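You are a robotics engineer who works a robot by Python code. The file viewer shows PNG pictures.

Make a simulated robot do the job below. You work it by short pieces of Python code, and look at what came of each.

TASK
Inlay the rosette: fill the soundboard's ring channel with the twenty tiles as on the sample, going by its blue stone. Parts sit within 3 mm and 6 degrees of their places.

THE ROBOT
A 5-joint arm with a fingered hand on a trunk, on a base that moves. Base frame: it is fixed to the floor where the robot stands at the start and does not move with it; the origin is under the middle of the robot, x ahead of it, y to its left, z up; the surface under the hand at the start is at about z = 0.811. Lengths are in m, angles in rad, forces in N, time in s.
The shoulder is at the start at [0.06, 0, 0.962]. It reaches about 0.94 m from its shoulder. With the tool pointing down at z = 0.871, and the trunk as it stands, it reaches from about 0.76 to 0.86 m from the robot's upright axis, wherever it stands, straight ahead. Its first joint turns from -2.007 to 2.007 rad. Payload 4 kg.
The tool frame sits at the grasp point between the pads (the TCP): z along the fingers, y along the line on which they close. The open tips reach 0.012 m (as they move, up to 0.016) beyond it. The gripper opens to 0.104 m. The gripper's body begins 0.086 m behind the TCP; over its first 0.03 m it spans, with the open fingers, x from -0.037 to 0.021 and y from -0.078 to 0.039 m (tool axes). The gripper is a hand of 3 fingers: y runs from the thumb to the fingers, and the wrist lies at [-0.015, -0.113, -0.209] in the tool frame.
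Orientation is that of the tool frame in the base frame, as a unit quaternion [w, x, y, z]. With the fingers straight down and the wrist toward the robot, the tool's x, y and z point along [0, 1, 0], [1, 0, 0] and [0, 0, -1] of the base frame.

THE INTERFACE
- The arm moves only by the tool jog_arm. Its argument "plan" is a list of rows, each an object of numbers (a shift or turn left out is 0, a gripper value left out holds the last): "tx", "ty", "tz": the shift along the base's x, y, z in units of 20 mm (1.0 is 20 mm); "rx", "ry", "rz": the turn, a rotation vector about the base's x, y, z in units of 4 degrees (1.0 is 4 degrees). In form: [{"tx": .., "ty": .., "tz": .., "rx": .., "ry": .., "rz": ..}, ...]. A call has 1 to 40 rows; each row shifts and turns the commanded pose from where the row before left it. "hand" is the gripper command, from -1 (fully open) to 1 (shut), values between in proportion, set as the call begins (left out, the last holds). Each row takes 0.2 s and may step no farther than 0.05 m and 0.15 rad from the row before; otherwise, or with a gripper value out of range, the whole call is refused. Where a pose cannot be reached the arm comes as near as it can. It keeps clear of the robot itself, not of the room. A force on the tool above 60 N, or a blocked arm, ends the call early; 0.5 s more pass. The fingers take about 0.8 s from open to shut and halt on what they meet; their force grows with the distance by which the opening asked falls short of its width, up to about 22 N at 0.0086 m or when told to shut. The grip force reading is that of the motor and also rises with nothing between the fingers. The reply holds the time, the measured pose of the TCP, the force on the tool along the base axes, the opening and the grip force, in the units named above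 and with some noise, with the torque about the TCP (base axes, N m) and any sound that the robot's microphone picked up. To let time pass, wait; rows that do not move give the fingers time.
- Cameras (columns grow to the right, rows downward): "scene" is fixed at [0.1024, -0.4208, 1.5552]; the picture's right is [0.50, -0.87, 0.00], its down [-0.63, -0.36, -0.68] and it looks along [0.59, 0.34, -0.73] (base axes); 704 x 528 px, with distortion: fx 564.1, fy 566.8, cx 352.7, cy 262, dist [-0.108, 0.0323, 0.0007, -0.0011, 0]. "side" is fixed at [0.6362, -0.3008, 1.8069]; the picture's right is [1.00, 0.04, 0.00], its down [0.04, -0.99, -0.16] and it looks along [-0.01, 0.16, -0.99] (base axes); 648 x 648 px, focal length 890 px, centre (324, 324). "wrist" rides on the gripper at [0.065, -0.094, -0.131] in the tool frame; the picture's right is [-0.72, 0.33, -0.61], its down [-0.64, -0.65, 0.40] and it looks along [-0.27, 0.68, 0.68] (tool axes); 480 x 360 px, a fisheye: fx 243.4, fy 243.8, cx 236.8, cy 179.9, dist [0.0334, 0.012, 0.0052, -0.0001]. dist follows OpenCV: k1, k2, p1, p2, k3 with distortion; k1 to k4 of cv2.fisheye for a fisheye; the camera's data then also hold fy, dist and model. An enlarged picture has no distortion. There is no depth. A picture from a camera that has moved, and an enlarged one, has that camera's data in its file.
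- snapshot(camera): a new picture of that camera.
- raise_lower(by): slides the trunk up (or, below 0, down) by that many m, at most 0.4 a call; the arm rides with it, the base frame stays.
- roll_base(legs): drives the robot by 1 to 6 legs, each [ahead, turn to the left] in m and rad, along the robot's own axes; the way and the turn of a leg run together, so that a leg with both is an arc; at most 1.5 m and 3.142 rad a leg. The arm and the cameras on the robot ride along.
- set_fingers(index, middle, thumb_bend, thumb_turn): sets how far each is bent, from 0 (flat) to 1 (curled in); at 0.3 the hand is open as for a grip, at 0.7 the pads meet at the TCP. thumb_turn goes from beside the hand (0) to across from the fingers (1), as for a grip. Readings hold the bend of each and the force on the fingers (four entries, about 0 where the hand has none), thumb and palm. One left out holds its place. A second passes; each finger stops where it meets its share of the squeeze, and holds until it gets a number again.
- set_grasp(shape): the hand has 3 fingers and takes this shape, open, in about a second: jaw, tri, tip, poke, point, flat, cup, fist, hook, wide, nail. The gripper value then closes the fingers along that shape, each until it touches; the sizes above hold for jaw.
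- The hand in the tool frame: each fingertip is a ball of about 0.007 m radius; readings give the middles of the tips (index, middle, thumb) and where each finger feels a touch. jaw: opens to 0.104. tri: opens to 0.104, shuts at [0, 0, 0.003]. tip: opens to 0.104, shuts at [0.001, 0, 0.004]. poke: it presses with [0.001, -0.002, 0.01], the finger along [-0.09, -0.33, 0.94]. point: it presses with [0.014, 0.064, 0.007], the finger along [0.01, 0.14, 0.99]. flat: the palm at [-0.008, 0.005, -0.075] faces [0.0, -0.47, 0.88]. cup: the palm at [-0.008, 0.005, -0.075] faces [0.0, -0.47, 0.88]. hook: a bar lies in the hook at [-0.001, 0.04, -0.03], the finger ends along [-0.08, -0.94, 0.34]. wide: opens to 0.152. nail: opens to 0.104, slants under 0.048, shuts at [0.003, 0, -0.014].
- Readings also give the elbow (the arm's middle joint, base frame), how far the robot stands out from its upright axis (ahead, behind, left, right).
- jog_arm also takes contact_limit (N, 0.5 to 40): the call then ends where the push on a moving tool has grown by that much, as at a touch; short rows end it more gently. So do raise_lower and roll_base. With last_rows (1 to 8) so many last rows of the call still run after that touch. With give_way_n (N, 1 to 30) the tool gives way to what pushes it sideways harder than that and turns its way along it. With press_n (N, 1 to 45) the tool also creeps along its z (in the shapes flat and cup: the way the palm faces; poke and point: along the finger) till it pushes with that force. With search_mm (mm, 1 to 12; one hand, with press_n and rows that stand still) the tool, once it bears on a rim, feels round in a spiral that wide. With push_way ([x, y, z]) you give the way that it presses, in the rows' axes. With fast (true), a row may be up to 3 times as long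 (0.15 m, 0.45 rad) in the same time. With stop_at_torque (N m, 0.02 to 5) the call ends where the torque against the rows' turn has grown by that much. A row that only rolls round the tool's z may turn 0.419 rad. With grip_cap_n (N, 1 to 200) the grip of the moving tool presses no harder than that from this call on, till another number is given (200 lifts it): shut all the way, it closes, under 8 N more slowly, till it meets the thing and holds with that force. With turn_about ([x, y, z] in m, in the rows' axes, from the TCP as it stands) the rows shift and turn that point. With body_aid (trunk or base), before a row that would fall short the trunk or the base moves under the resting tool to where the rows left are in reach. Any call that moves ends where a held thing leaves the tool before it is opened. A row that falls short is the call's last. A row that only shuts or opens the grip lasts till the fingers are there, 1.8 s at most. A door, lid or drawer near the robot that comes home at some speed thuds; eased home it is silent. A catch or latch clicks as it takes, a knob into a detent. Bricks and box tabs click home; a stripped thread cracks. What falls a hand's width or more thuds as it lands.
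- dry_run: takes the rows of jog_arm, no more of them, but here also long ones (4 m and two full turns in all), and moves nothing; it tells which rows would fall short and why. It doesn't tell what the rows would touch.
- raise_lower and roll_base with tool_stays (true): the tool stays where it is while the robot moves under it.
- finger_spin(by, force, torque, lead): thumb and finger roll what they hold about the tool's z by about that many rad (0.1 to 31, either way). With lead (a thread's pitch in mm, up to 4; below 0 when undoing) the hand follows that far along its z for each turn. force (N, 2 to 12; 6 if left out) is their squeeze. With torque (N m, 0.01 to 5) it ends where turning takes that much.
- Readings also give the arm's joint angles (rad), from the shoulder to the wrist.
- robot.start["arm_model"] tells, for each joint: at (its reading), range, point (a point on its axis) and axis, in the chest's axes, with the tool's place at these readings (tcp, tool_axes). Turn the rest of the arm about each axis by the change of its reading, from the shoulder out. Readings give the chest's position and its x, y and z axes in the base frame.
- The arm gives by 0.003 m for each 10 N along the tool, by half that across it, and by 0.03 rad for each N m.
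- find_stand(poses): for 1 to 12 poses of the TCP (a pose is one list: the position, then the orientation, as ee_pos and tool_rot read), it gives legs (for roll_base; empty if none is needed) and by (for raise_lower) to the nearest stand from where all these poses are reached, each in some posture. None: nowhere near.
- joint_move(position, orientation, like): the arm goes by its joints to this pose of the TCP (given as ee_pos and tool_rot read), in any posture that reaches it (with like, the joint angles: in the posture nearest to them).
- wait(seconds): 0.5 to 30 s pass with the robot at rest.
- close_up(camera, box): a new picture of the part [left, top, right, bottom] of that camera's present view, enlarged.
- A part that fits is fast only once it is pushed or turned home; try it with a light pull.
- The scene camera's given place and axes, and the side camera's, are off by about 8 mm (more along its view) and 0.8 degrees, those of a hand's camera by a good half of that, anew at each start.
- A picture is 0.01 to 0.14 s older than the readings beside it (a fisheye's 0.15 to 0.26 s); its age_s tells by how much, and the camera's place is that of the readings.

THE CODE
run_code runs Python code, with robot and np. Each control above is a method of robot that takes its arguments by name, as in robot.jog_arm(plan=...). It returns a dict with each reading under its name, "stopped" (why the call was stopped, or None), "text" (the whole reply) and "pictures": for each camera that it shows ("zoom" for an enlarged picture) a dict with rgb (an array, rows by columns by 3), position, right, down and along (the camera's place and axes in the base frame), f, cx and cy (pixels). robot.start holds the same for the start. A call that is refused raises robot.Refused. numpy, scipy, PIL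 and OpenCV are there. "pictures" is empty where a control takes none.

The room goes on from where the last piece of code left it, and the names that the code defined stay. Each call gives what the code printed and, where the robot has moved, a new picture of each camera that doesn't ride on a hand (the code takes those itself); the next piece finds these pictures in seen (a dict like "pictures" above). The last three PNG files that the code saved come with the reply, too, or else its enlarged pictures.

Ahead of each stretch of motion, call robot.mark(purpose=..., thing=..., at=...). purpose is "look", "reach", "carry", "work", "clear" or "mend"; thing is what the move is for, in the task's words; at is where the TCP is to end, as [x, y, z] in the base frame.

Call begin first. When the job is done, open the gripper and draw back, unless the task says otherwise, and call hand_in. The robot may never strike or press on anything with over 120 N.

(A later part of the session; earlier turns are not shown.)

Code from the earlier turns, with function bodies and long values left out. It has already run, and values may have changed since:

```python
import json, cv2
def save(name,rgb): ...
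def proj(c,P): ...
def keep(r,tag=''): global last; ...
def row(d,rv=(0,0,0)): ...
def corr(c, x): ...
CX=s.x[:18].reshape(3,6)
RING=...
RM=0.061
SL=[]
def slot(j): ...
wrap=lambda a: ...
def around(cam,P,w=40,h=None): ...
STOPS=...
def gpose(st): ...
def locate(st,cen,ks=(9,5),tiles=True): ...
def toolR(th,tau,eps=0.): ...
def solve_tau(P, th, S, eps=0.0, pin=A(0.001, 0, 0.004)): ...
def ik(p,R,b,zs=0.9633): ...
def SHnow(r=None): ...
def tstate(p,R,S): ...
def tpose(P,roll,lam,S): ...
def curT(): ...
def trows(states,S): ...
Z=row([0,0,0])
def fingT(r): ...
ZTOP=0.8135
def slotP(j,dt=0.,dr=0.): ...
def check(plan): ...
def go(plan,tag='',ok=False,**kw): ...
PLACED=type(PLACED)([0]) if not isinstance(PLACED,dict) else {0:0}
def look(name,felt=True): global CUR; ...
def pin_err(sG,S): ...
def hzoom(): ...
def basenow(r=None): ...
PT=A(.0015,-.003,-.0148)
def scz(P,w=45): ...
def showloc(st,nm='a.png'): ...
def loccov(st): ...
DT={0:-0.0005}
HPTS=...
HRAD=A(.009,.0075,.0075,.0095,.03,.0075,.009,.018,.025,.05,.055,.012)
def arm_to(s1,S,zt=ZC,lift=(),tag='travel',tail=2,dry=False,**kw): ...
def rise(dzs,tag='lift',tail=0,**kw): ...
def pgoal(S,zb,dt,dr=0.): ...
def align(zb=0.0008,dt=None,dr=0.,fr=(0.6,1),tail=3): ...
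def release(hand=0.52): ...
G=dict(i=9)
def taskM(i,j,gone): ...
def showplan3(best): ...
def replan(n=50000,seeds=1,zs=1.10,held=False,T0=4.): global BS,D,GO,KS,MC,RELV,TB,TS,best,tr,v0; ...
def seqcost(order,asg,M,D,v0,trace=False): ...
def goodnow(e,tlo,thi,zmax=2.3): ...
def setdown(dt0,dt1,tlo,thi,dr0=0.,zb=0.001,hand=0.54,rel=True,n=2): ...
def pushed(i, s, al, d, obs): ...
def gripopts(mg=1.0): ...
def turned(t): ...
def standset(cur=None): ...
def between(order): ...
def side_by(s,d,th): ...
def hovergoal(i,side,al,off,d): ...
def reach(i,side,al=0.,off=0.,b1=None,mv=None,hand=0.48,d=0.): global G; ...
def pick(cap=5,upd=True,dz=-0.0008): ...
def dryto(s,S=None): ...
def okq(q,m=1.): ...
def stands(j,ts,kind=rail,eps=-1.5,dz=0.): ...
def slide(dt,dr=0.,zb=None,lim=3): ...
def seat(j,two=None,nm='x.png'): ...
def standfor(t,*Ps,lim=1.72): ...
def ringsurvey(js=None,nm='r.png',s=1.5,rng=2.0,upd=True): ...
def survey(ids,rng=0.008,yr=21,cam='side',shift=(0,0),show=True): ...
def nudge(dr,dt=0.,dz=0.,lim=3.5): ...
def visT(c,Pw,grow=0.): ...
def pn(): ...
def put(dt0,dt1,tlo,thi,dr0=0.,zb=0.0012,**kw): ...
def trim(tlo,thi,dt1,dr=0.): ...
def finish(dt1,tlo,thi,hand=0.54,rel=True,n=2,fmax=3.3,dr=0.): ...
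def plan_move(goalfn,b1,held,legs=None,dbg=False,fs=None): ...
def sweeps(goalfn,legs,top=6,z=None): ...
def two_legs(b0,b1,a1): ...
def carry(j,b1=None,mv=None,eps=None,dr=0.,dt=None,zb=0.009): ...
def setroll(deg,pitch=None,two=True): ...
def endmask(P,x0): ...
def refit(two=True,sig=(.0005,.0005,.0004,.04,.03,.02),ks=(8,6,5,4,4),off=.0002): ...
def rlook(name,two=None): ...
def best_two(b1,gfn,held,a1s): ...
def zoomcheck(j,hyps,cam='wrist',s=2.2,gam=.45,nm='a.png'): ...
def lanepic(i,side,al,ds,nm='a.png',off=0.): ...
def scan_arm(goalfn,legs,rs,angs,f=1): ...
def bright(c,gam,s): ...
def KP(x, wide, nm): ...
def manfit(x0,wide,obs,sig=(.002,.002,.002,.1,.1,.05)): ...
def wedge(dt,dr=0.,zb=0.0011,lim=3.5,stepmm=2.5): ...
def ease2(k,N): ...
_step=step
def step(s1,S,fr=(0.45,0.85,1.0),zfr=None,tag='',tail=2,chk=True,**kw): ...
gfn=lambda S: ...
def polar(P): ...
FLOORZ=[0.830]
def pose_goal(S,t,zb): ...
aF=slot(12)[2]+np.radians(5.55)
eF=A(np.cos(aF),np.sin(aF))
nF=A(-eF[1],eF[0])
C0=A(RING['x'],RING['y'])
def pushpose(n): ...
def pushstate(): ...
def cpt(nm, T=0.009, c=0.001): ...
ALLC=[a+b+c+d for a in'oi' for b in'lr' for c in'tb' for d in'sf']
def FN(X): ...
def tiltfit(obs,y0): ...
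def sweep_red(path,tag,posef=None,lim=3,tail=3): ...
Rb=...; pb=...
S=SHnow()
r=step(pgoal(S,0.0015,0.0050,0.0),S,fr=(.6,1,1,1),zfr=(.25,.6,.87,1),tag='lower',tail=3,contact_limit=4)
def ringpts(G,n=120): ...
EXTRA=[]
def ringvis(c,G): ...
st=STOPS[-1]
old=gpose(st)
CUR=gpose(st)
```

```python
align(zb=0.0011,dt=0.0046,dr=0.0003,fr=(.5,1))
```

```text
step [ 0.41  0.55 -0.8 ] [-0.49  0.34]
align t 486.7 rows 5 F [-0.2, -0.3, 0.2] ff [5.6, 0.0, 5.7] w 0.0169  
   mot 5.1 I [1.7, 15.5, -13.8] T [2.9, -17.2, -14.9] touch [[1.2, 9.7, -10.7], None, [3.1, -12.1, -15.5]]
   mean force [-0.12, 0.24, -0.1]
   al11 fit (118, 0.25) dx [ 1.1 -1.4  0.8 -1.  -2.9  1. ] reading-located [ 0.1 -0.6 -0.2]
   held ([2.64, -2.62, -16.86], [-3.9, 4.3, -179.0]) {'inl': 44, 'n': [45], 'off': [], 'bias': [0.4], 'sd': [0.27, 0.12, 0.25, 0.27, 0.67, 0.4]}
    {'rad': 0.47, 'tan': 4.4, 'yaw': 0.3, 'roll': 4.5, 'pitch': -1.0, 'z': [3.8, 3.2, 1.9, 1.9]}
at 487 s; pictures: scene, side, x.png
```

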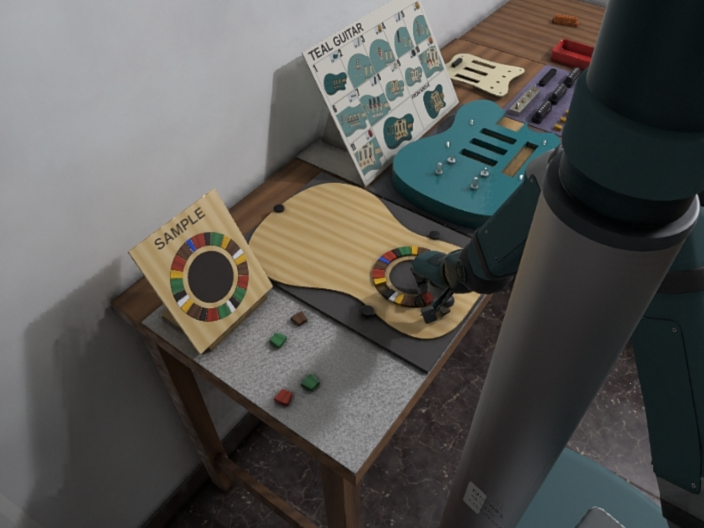

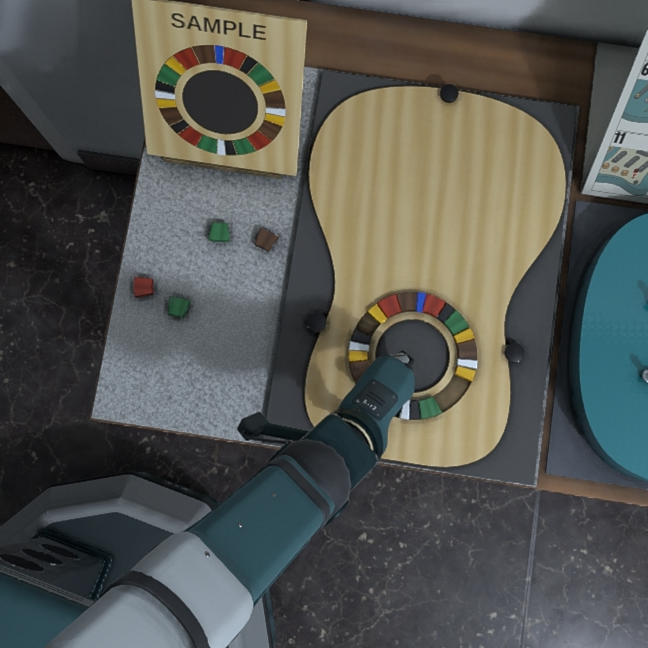

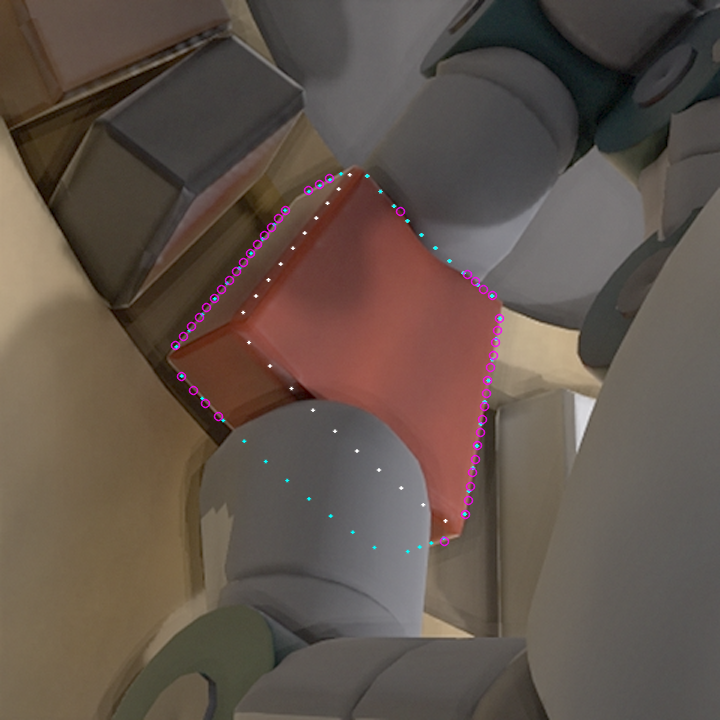

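```python
e=align(zb=0.0013,dt=0.0044,dr=0.0001,fr=(.5,1))
if abs(e['rad'])+.17*abs(e['yaw'])<0.45: release(0.54)
```

```text
step [ 0.22  0.31 -0.53] [-0.26 -0.15]
align t 487.8 rows 5 F [-0.1, 0.5, 0.0] ff [5.6, 0.0, 5.5] w 0.0169  
   mot 5.3 I [1.7, 15.5, -13.8] T [2.9, -17.2, -14.9] touch [[0.8, 10.4, -10.9], None, [2.8, -10.9, -14.9]]
   mean force [-0.03, 0.14, 0.08]
   al11 fit (116, 0.22) dx [ 1.4 -0.7  0.3  1.7 -1.4 -0.4] reading-located [ 0.4 -1.6 -0.8]
   held ([2.68, -2.67, -16.93], [-3.7, 4.2, -179.0]) {'inl': 44, 'n': [45], 'off': [], 'bias': [0.3], 'sd': [0.27, 0.12, 0.25, 0.27, 0.68, 0.4]}
    {'rad': 0.2, 'tan': 4.16, 'yaw': 0.5, 'roll': 4.6, 'pitch': -1.0, 'z': [2.8, 2.2, 0.9, 0.9]}
open t 489.3 rows 3 F [0.2, -0.3, 0.6] ff [0.0, 0.0, 0.0] w 0.0236  
   mot 0.1 I [1.5, 19.4, -12.3] T [2.0, -19.9, -14.3] touch -
   open11 fit (117, 0.23) dx [ 1.4 -0.9  0.3  1.9 -1.3 -0.4] reading-located [ 0.5 -1.7 -0.9]
   seated? {'rad': 0.45, 'tan': 5.4, 'yaw': -0.8, 'roll': 0.1, 'pitch': -1.7, 'z': [-2.3, -2.9, -2.9, -2.3]} {'inl': 42, 'n': [43], 'off': [], 'bias': [0.0], 'sd': [0.98, 0.47, 0.93, 0.71, 0.68, 1.67]}
at 489 s; pictures: scene, side, x.png
```

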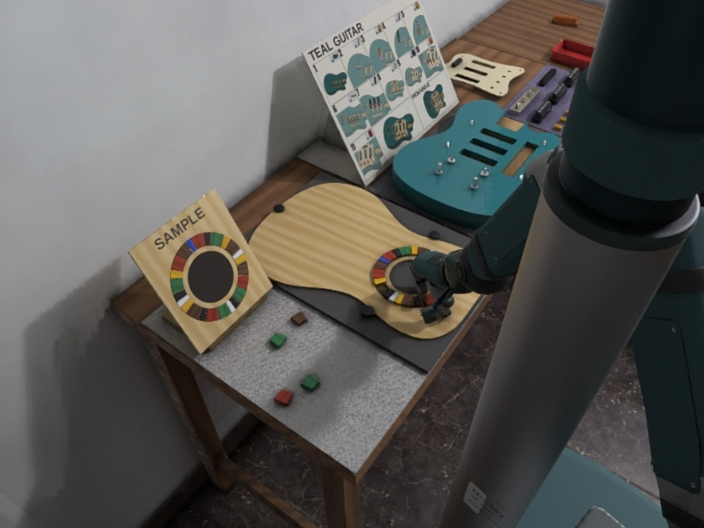

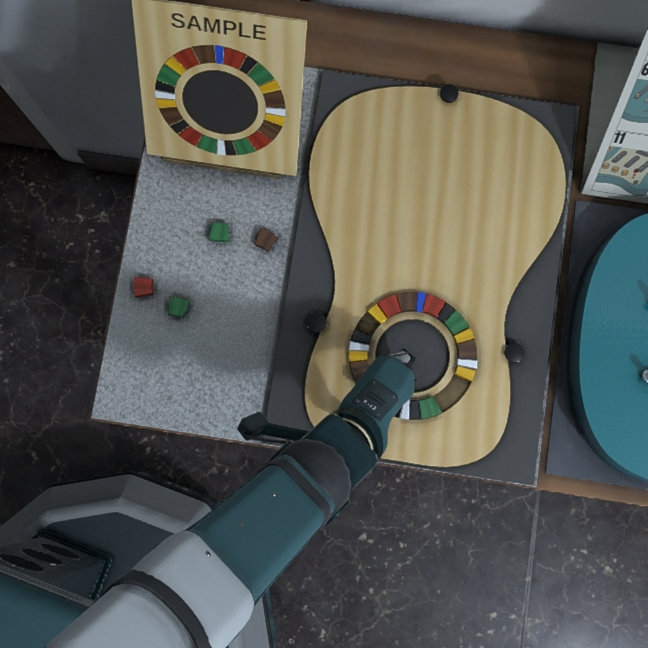

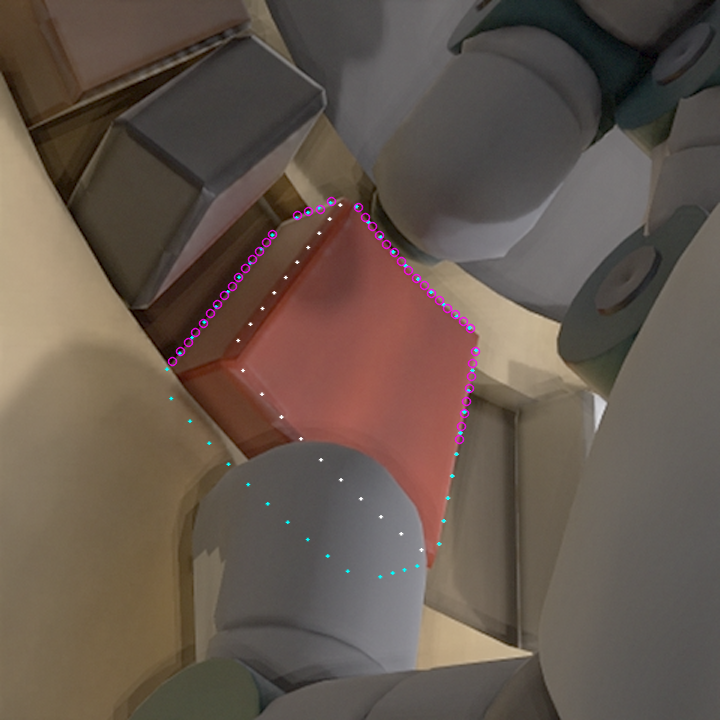

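```python
GR=dict(G); EXTRA[:]=[(slot(12)[2],np.radians(8),True)]
def blackgoal(S,dz=0.,n=-0.0040,eps=np.radians(2.0)):
    P=np.r_[C0+0.0604*eF+n*nF,RING['z']+0.0084+dz]; th=aF-np.radians(2.5)+np.pi; tau,fl=solve_tau(P,th,S,eps,PT); R=toolR(th,tau,eps); blackgoal.tau=tau; return tstate(P-R@PT,R,S)
S=SHnow(); s0=tstate(*curT(),S); s1=blackgoal(S,0.0035); print('tau',np.degrees(blackgoal.tau),'from',FN(s0[0]),'to',FN(s1[0]))
zt=RING['z']+0.0084+0.017
mixs=lambda f,z:(np.r_[s0[0][:2]+(s1[0]-s0[0])[:2]*f,z],s0[1]+(s1[1]-s0[1])*f,s0[2]+(s1[2]-s0[2])*f)
sts=[s0,mixs(0,s0[0][2]+.005),mixs(0,zt-.004),mixs(.15,zt),mixs(.5,zt+.001),mixs(.85,zt+.001),mixs(1,zt-.001),mixs(1,zt-.006),mixs(1,zt-.011),mixs(1,s1[0][2])]
plan,_=trows(sts,S); check(plan); print([round(np.radians(4)*np.linalg.norm([w['rx'],w['ry'],w['rz']]),3) for w in plan])
robot.mark(purpose='mend',thing='black tile',at=(tpose(*s1,S)[0]).round(3).tolist())
r=go(plan+[Z]*3,'hop',hand=0.47,contact_limit=4); fingT(r); look('hop12',felt=False); pin_err(blackgoal(S),S); print(FN(tstate(*curT(),S)[0]))
save('a.png',bright(hzoom(),.6,2))
```

```text
tau 7.046985360471842 from [15.6, 59.4, 7.5] to [-4.0, 60.4, 11.9]
[np.float64(0.0), np.float64(0.0), np.float64(0.061), np.float64(0.142), np.float64(0.141), np.float64(0.06), np.float64(0.0), np.float64(0.0), np.float64(0.0)]
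hop t 492.2 rows 12 F [-0.7, 0.3, -0.2] ff [0.0, 0.0, 0.0] w 0.0265  
   mot 0.1 I [2.1, 20.9, -12.6] T [1.7, -21.2, -15.2] touch -
   hop12 fit (139, 0.24) dx [-0.7 -0.6  1.8  0.  -2.2 -0.3] reading-located [-0.3 -2.4 -0.8]
   pin err along 0.60 across 0.49 z 3.70 [-0.37 -0.24]
[-4.5, 59.8, 12.1]
at 492 s; pictures: scene, side, a.png
```

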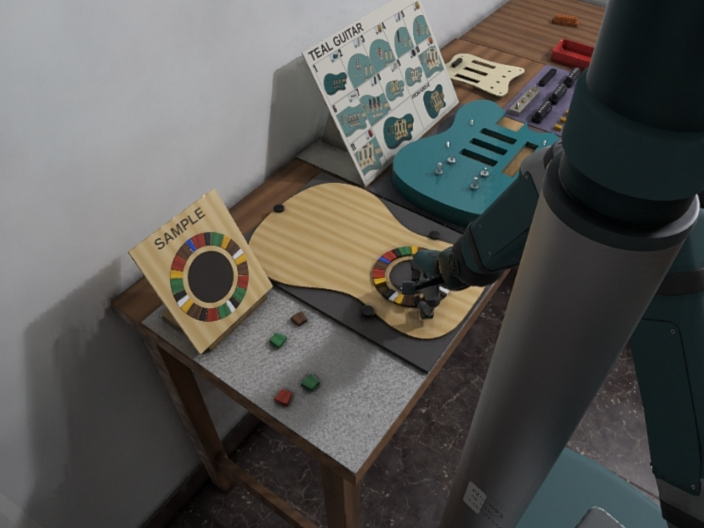

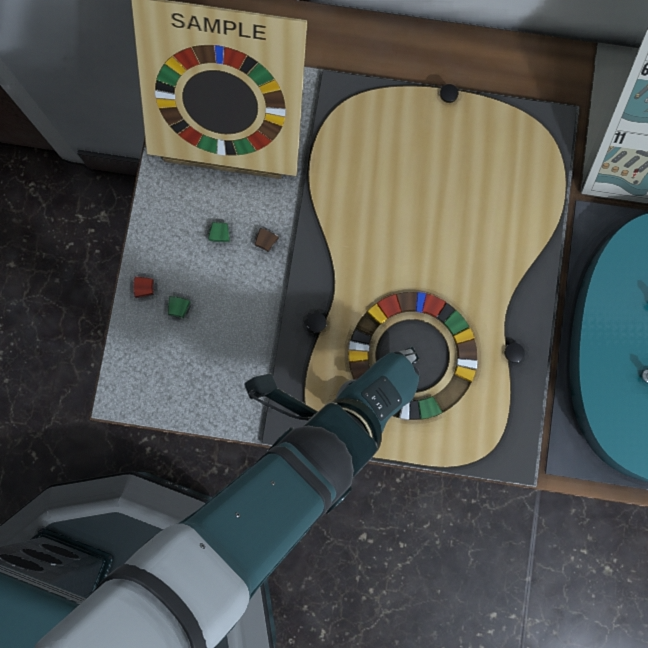

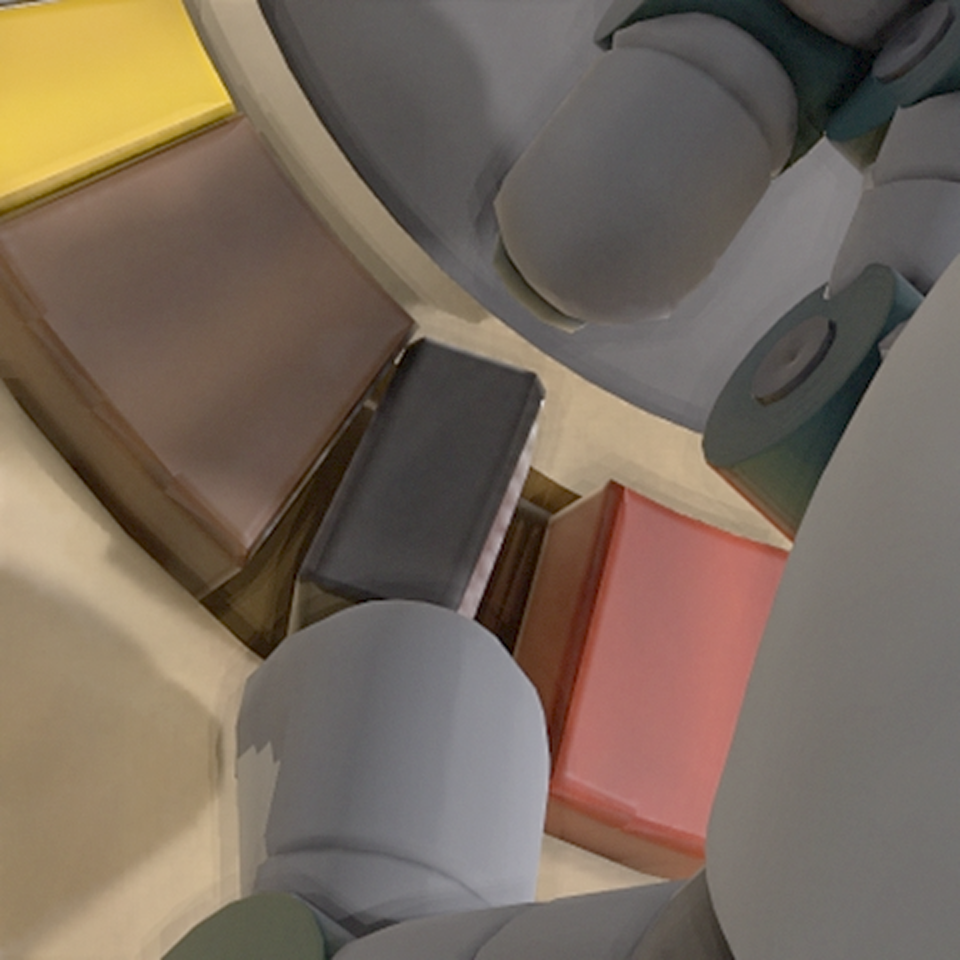

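```python
S=SHnow(); r=_step(blackgoal(S,-0.0003,n=-0.0043),S,fr=(.6,1),zfr=(.6,1),tag='down',tail=0,contact_limit=4)
r=go([Z,Z,Z],'press',press_n=2.5); fingT(r); look('dn12',felt=False); print(FN(tstate(*curT(),S)[0])); save('a.png',bright(hzoom(),.6,1.6))
e=FN(tstate(*curT(),S)[0])
if abs(e[0]+4.3)<1.6 and abs(e[1]-60.4)<1.8 and e[2]<9.5:
    r=go([Z,Z,Z],'shut',hand=1,grip_cap_n=5,press_n=2.5); fingT(r); look('sh12',felt=False); print(FN(tstate(*curT(),S)[0])); cw=hzoom(); save('b.png',bright(cw,.55,2.4))
```

```text
step [-0.37 -0.52 -4.  ] [0.33 0.25]
down t 493.1 rows 2 F [0.3, -0.2, -0.3] ff [0.0, 0.1, 0.0] w 0.0265  
press t 494.1 rows 3 F [0.1, -0.2, 2.4] ff [1.8, 0.1, 0.1] w 0.0273  
   mot 0.1 I [3.0, 20.2, -13.9] T [1.7, -21.2, -15.2] touch [[5.9, 16.9, -7.5], None, None]
   dn12 fit (128, 0.17) dx [ 0.2 -0.4  0.6 -0.6 -1.7 -0.9] reading-located [-0.2 -0.3  0.2]
[-4.3, 60.5, 6.6]
shut t 495.9 rows 3 F [-0.7, -1.5, 3.8] ff [8.3, 0.1, 7.0] w 0.0176  
   mot 4.8 I [2.4, 15.2, -14.5] T [2.0, -16.8, -15.0] touch [[0.6, 11.9, -10.8], None, [-0.4, -10.4, -11.0]]
   sh12 fit (127, 0.18) dx [ 0.3 -0.4  0.4 -0.8 -1.6 -0.7] reading-located [-0.1 -0.4  0.5]
[-4.8, 60.9, 6.5]
at 496 s; pictures: scene, side, a.png, b.png
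```

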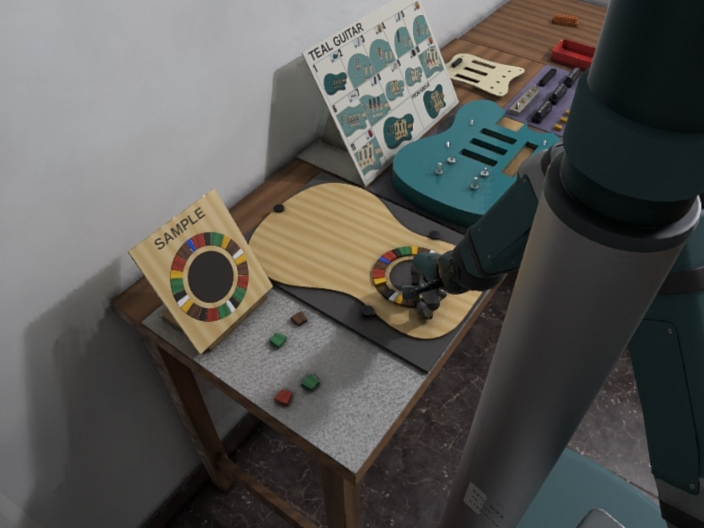

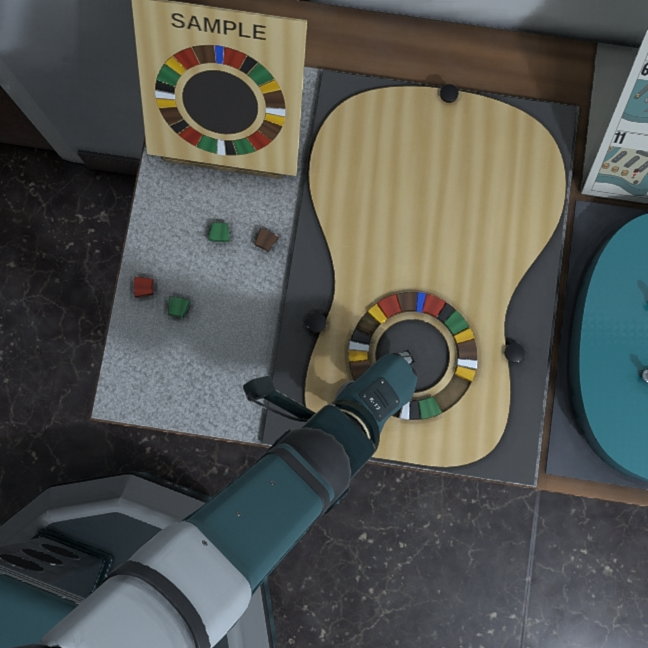

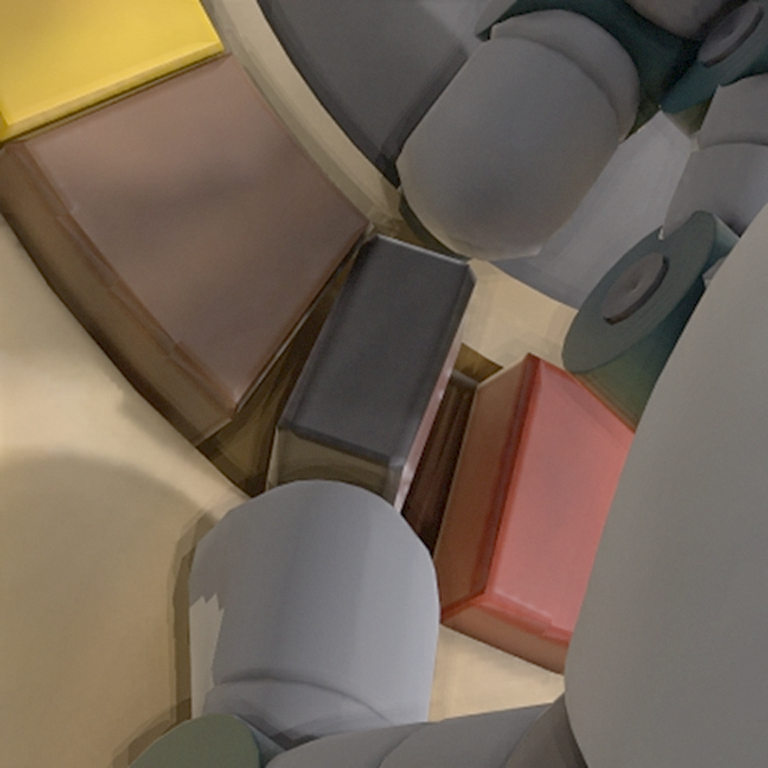

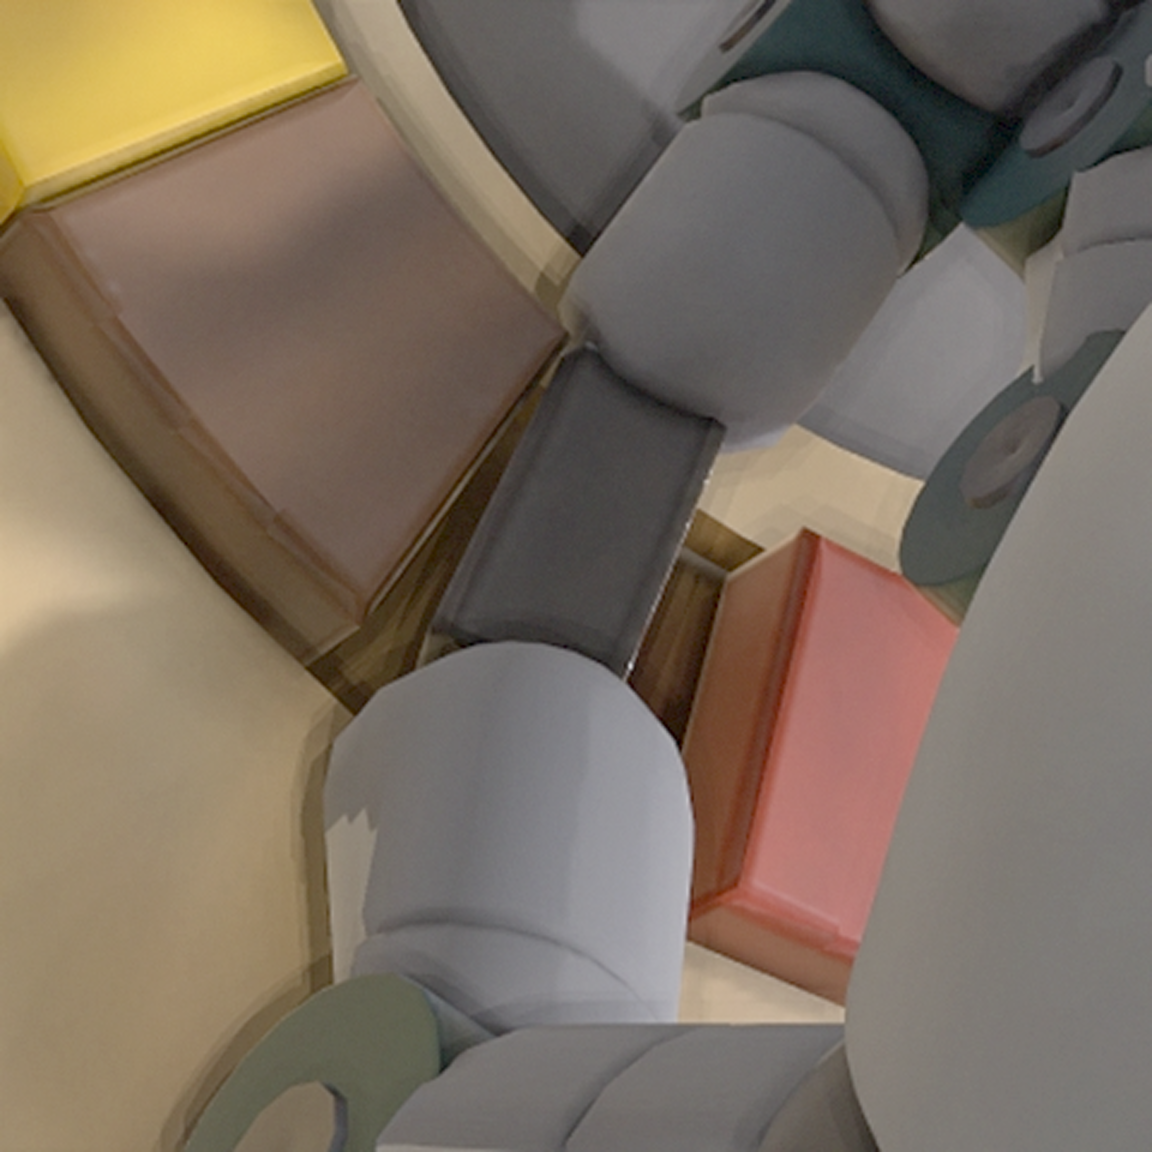

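```python
p,R=curT(); Hb=(R.T@(pb-p),R.T@Rb)
r=rise((0.004,0.008,0.008,0.005),tail=3); fingT(r); look('lift12',felt=False); cw=hzoom(); im=bright(cw,.55,2.4); p,R=curT()
for nm in ALLC: q=(proj(cw,p+R@(Hb[0]+Hb[1]@cpt(nm)))[0]+.5)*2.4-.5; cv2.circle(im,(int(q[0]),int(q[1])),4,(255,0,255),1)
save('b.png',im)
def lowest(p,R): return min((p+R@(Hb[0]+Hb[1]@cpt(nm)))[2] for nm in ALLC)
def tiltgoal(S,xy,th,dz,eps=np.radians(-0.5)):
    P=np.r_[xy,0.815]
    for _ in range(3):
        tau,fl=solve_tau(P,th,S,eps,PT); R=toolR(th,tau,eps); P[2]+=FELT+dz-lowest(P-R@PT,R)
    tiltgoal.tau=tau; return tstate(P-R@PT,R,S)
FELT=ZTOP-0.009; S=SHnow()
for xy in ((0.535,-0.195),(0.54,-0.17)):
  for th in (92,96,100,104):
    s=tiltgoal(S,xy,np.radians(th),0.); pg,Rg=tpose(*s,S); Rt=Rg@Hb[1]; q=ik(pg,Rg,basenow(),S[2]); X=pg+HPTS@Rg.T
    print(xy,th,'tau %.1f tile roll %.1f pitch %.1f yaw %.1f pin %.1f'%(np.degrees(tiltgoal.tau),np.degrees(np.arctan2(Rt[2,1],Rt[2,2])),-np.degrees(np.arcsin(Rt[2,0])),np.degrees(np.arctan2(Rt[1,0],Rt[0,0])),(s[0][2]-FELT)*1000),okq(q),q[:6].round(2),((X[:,2]-HRAD-FELT)*1000).round(0))
```

```text
lift t 497.3 rows 7 F [0.2, 0.5, -0.4] ff [4.7, 0.1, 4.7] w 0.0171  
   mot 4.6 I [2.2, 16.1, -14.9] T [2.0, -16.8, -15.0] touch [[3.0, 10.2, -14.2], None, [1.3, -11.4, -12.8]]
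   lift12 fit (153, 0.23) dx [-0.5 -0.5  1.2  0.  -1.3 -0.9] reading-located [ 0.2 -1.4 -1.1]
(0.535, -0.195) 92 tau -22.8 tile roll -33.7 pitch -4.3 yaw -90.8 pin 9.7 True [-1.44  0.58  2.29 -0.48 -0.61  0.35] [  2.   4.   6.  19.  38.   5.   7.  32.  66.  81. 140.  21.]
(0.535, -0.195) 96 tau -26.6 tile roll -29.8 pitch -4.2 yaw -87.1 pin 9.5 True [-1.45  0.59  2.31 -0.53 -0.7   0.35] [  2.   3.   5.  18.  35.   5.   7.  30.  59.  78. 135.  21.]
(0.535, -0.195) 100 tau -30.6 tile roll -25.6 pitch -4.1 yaw -83.5 pin 9.3 True [-1.46  0.6   2.33 -0.6  -0.78  0.34] [  2.   3.   5.  17.  32.   4.   6.  29.  51.  75. 129.  21.]
Traceback (most recent call last):
  File "code352", line 14, in <module>
    s=tiltgoal(S,xy,np.radians(th),0.); pg,Rg=tpose(*s,S); Rt=Rg@Hb[1]; q=ik(pg,Rg,basenow(),S[2]); X=pg+HPTS@Rg.T
  File "code352", line 9, in tiltgoal
    tau,fl=solve_tau(P,th,S,eps,PT); R=toolR(th,tau,eps); P[2]+=FELT+dz-lowest(P-R@PT,R)
    ^^^^^^
TypeError: cannot unpack non-iterable NoneType object
at 497 s; pictures: scene, side, b.png
```

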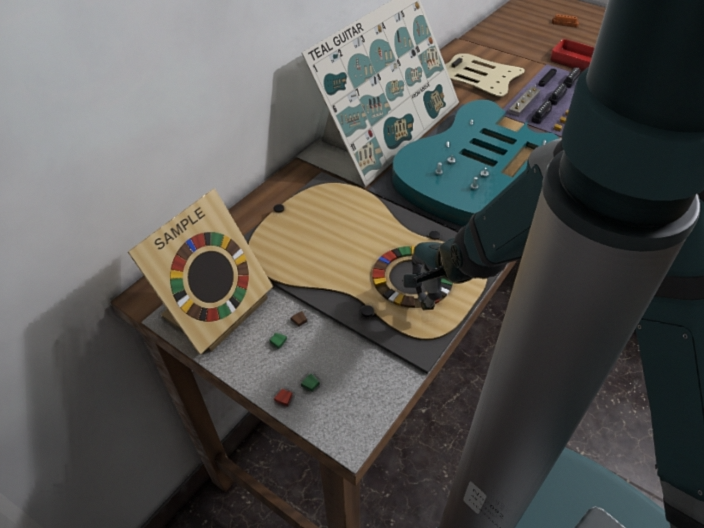

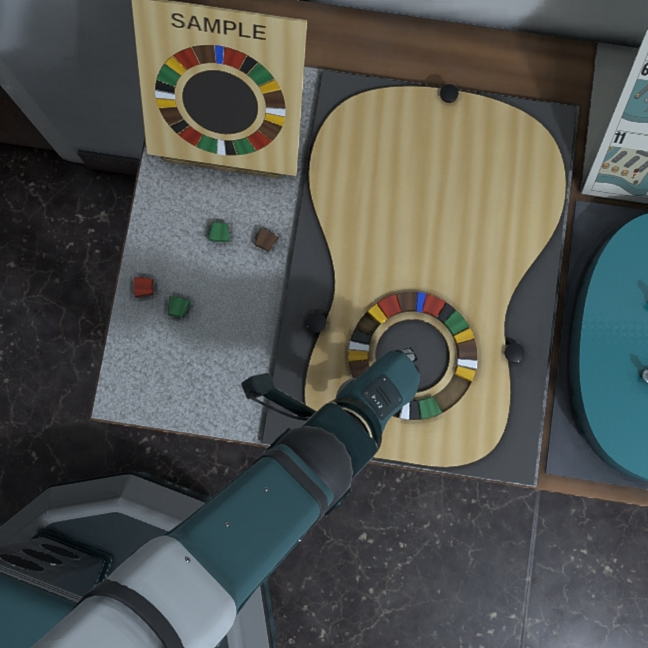

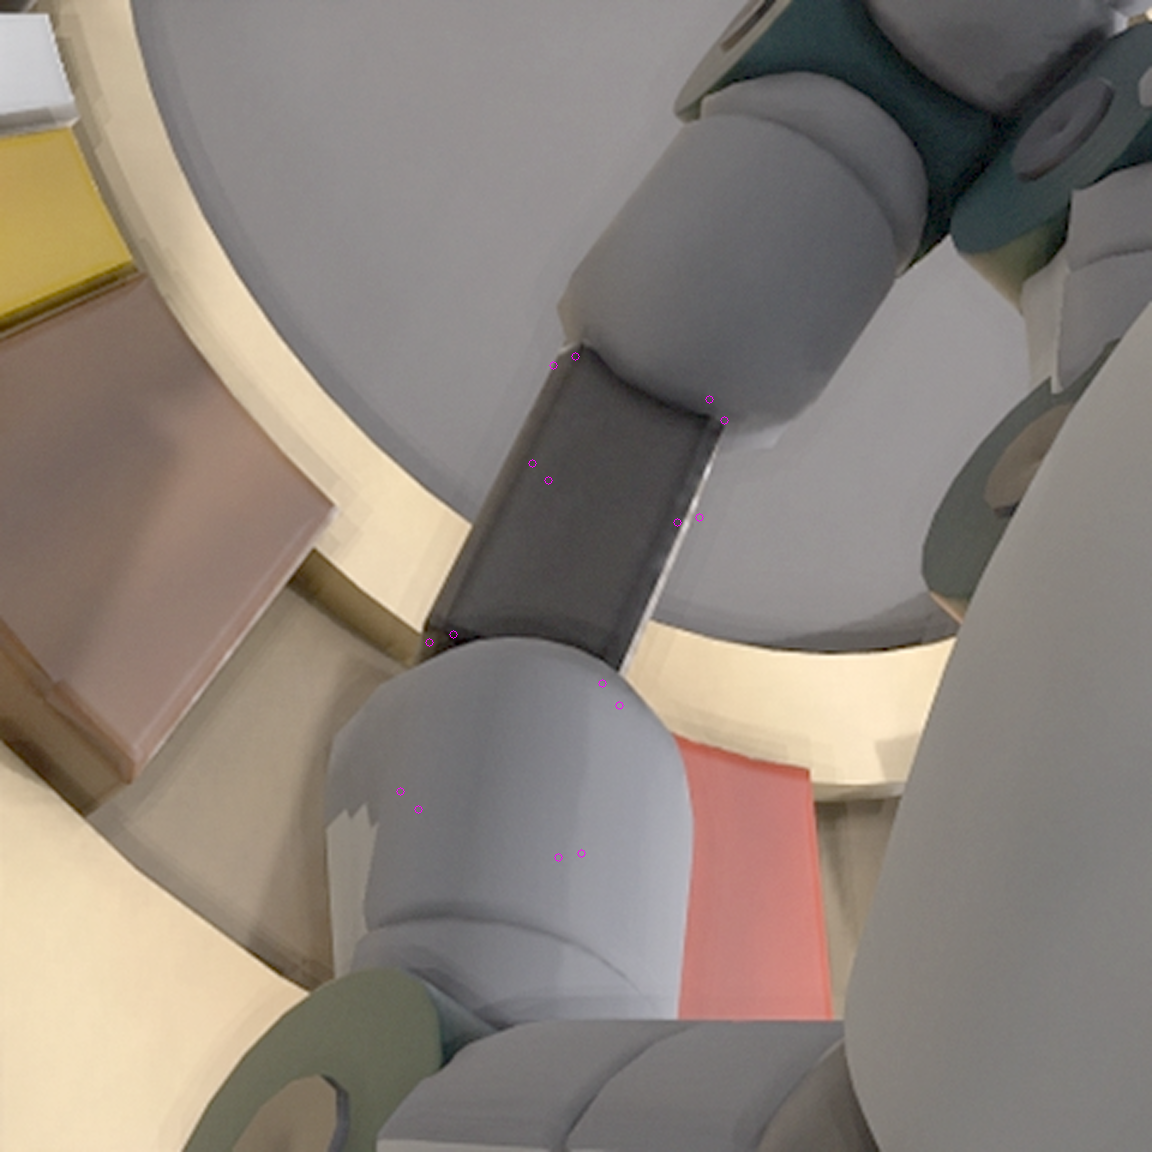

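```python
FLOORZ[0]=0.823; EXTRA[:]=[]; S=SHnow(); XY=(0.535,-0.19)
for th in (103,102,101,100):
    try: s=tiltgoal(S,XY,np.radians(th),0.006); TH=np.radians(th); break
    except TypeError: pass
print(th,np.degrees(tiltgoal.tau))
robot.mark(purpose='mend',thing='black tile',at=tpose(*s,S)[0].round(3).tolist())
r=arm_to(s,S,tag='to felt',tail=3); fingT(r); look('felt12'); p,R=curT(); print('lowest above felt',(lowest(p,R)-FELT)*1000)
cw=hzoom(); save('a.png',bright(cw,.55,2))
c_=p+R@Hb[0]; cn=scz(c_); u=(proj(cn,c_)[0]*3).astype(int); im=bright(cn,.6,3)
for nm in ALLC: q=(proj(cn,p+R@(Hb[0]+Hb[1]@cpt(nm)))[0]+.5)*3-.5; cv2.circle(im,(int(q[0]),int(q[1])),3,(255,0,255),1)
save('b.png',im[u[1]-400:u[1]+400,u[0]-400:u[0]+400])
```

```text
103 -33.45005433846538
   to felt rows 13 gap 0.152 floor 0.022
to felt t 500.6 rows 16 F [0.1, 0.8, -0.2] ff [4.6, 0.1, 4.6] w 0.017  
   mot 5.2 I [2.2, 16.1, -14.9] T [2.0, -16.8, -15.0] touch [[2.8, 11.2, -13.4], None, [1.5, -10.4, -12.6]]
   felt12 fit (229, 0.39) dx [-1.1  0.3 -0.4 -0.  -2.3 -0.3] reading-located [ 0.9 -1.3 -0.9]
lowest above felt 7.207219247328145
at 501 s; pictures: scene, side, a.png, b.png
```

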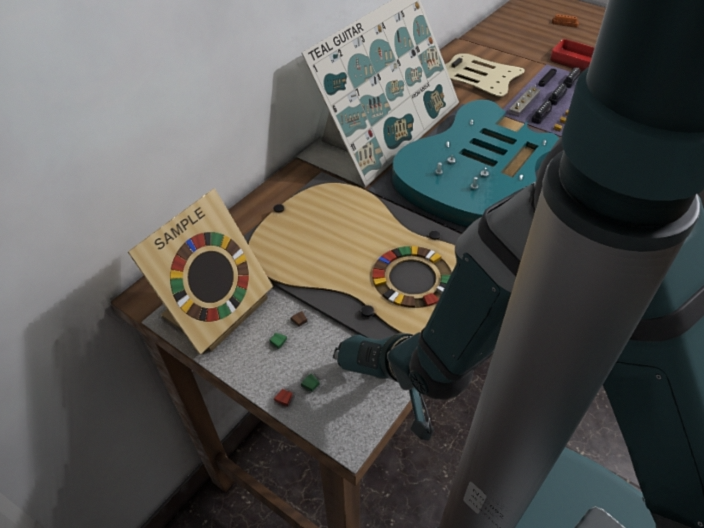

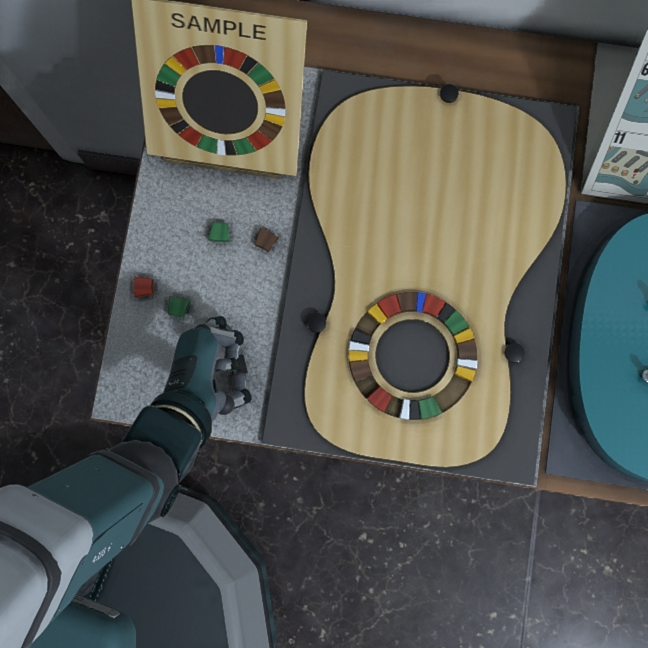

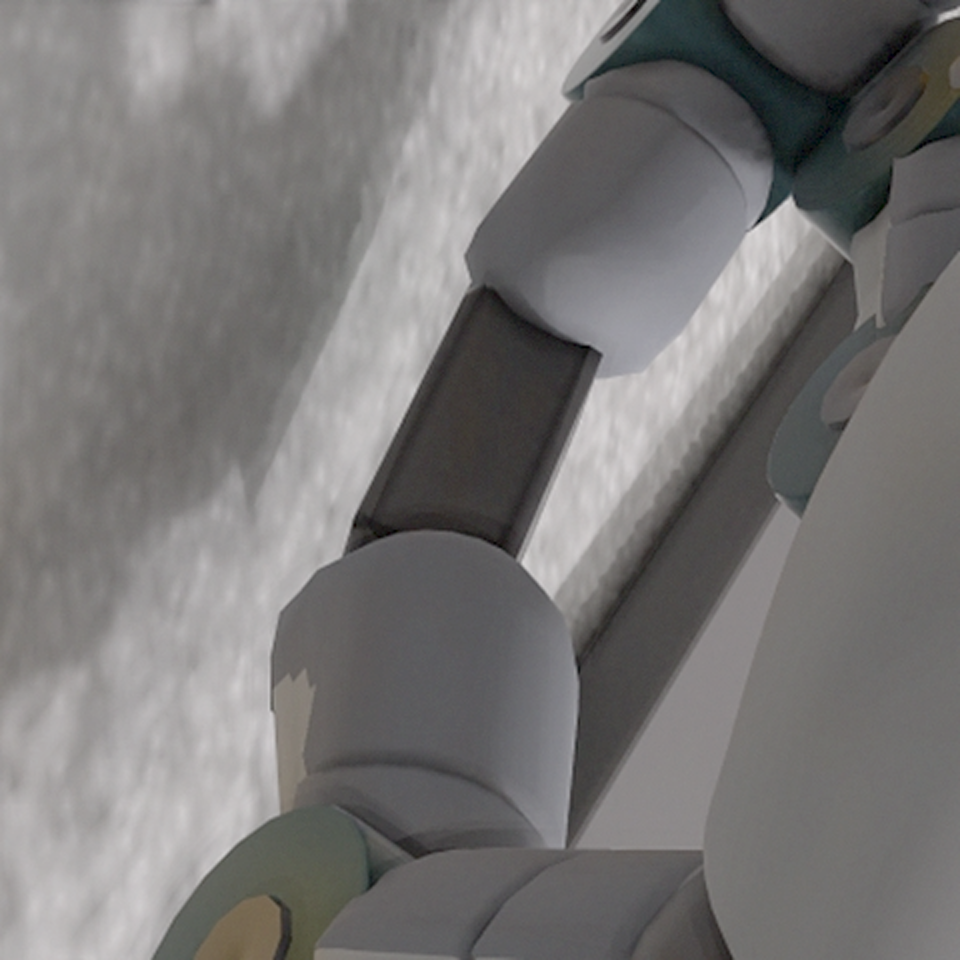

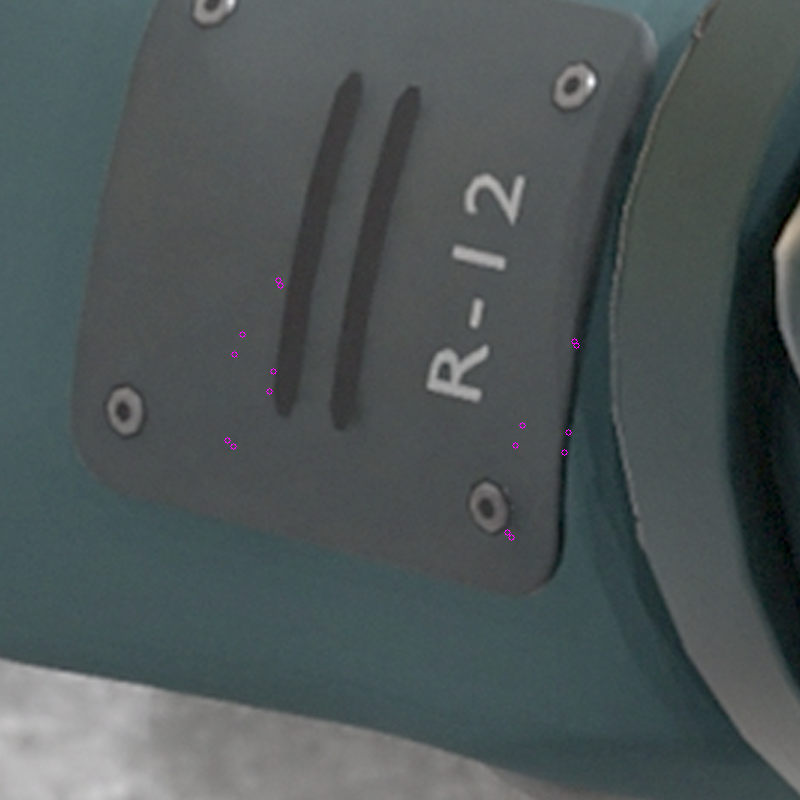

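```python
cs=corr(around('side',c_,54),CX[0]); u=(proj(cs,c_)[0]*4).astype(int); U1=u-400; im=bright(cs,.55,4)
for nm in ALLC: q=(proj(cs,p+R@(Hb[0]+Hb[1]@cpt(nm)))[0]+.5)*4-.5; cv2.circle(im,(int(q[0]),int(q[1])),3,(255,0,255),1); cv2.putText(im,nm if nm[3]=='f' else '',(int(q[0])+4,int(q[1])),0,.45,(255,255,0),1)
save('c.png',im[u[1]-400:u[1]+400,u[0]-400:u[0]+400])
```

```text
at 501 s; pictures: c.png
```

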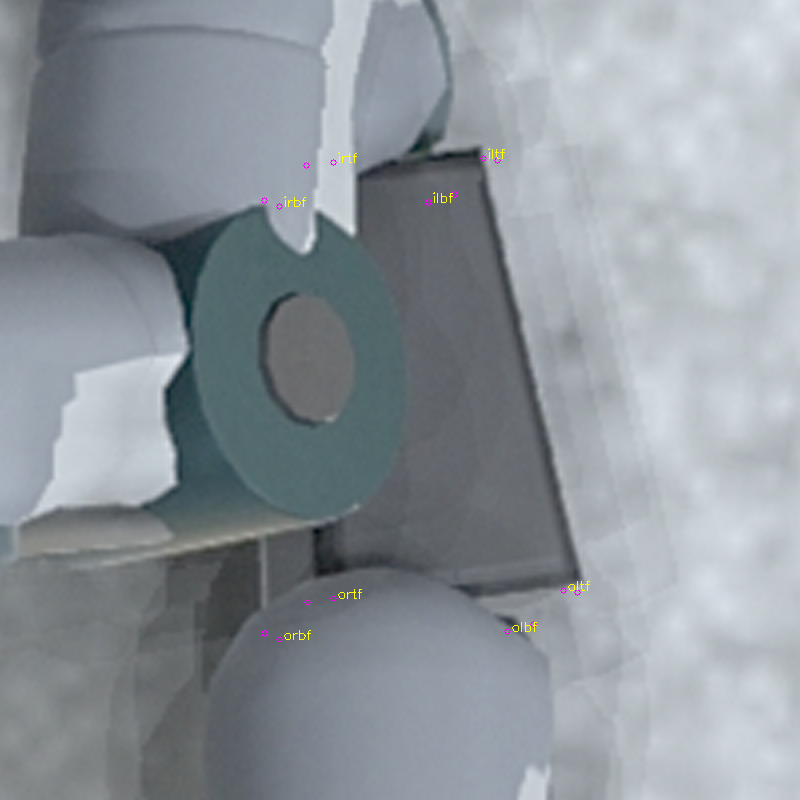

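```python
p,R=curT(); dzs=[-.0025,-.002,-.0012,-.0008,-.0006,-.0005]
r=go([row([0,0,d],[0,0,0]) for d in dzs]+[Z]*3,'touch down',ok=True,contact_limit=2); fingT(r); print(r['stopped'],r.get('mean force')); look('td12'); p,R=curT(); h=(lowest(p,R)-FELT)*1000; print('lowest above felt',h)
if h<1.0:
    r=go([Z,Z,Z],'open',hand=0.5); fingT(r); look('op12')
    save('a.png',bright(hzoom(),.55,2)); cs=corr(around('side',c_,54),CX[0]); save('c.png',bright(cs,.55,4)[U1[1]:U1[1]+800,U1[0]:U1[0]+800])
```

```text
touch down t 502.5 rows 9 F [-0.5, 0.2, 1.0] ff [5.0, 0.1, 5.2] w 0.0171  stopped in row 7: the force on the tool changed by as much as was asked; the commanded pose now lies on the row's line, as far along as the tool got
   mot 4.8 I [2.2, 16.1, -14.9] T [2.1, -16.1, -16.4] touch [[1.6, 11.4, -14.3], None, [1.1, -10.1, -12.7]]
stopped in row 7: the force on the tool changed by as much as was asked; the commanded pose now lies on the row's line, as far along as the tool got None
   td12 fit (220, 0.37) dx [-0.6 -1.2 -0.4  1.6 -2.3  0.4] reading-located [ 2.1 -1.5 -1.4]
lowest above felt 0.40007803141117737
open t 503.9 rows 3 F [0.2, -0.2, -0.3] ff [0.0, 0.0, 0.0] w 0.0253  
   mot 0.1 I [3.0, 20.3, -14.8] T [2.2, -21.3, -15.1] touch -
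   op12 fit (213, 0.34) dx [-0.6 -1.2 -0.4  1.6 -2.4  0.3] reading-located [ 2.2 -1.5 -1.4]
at 504 s; pictures: scene, side, a.png, c.png
```

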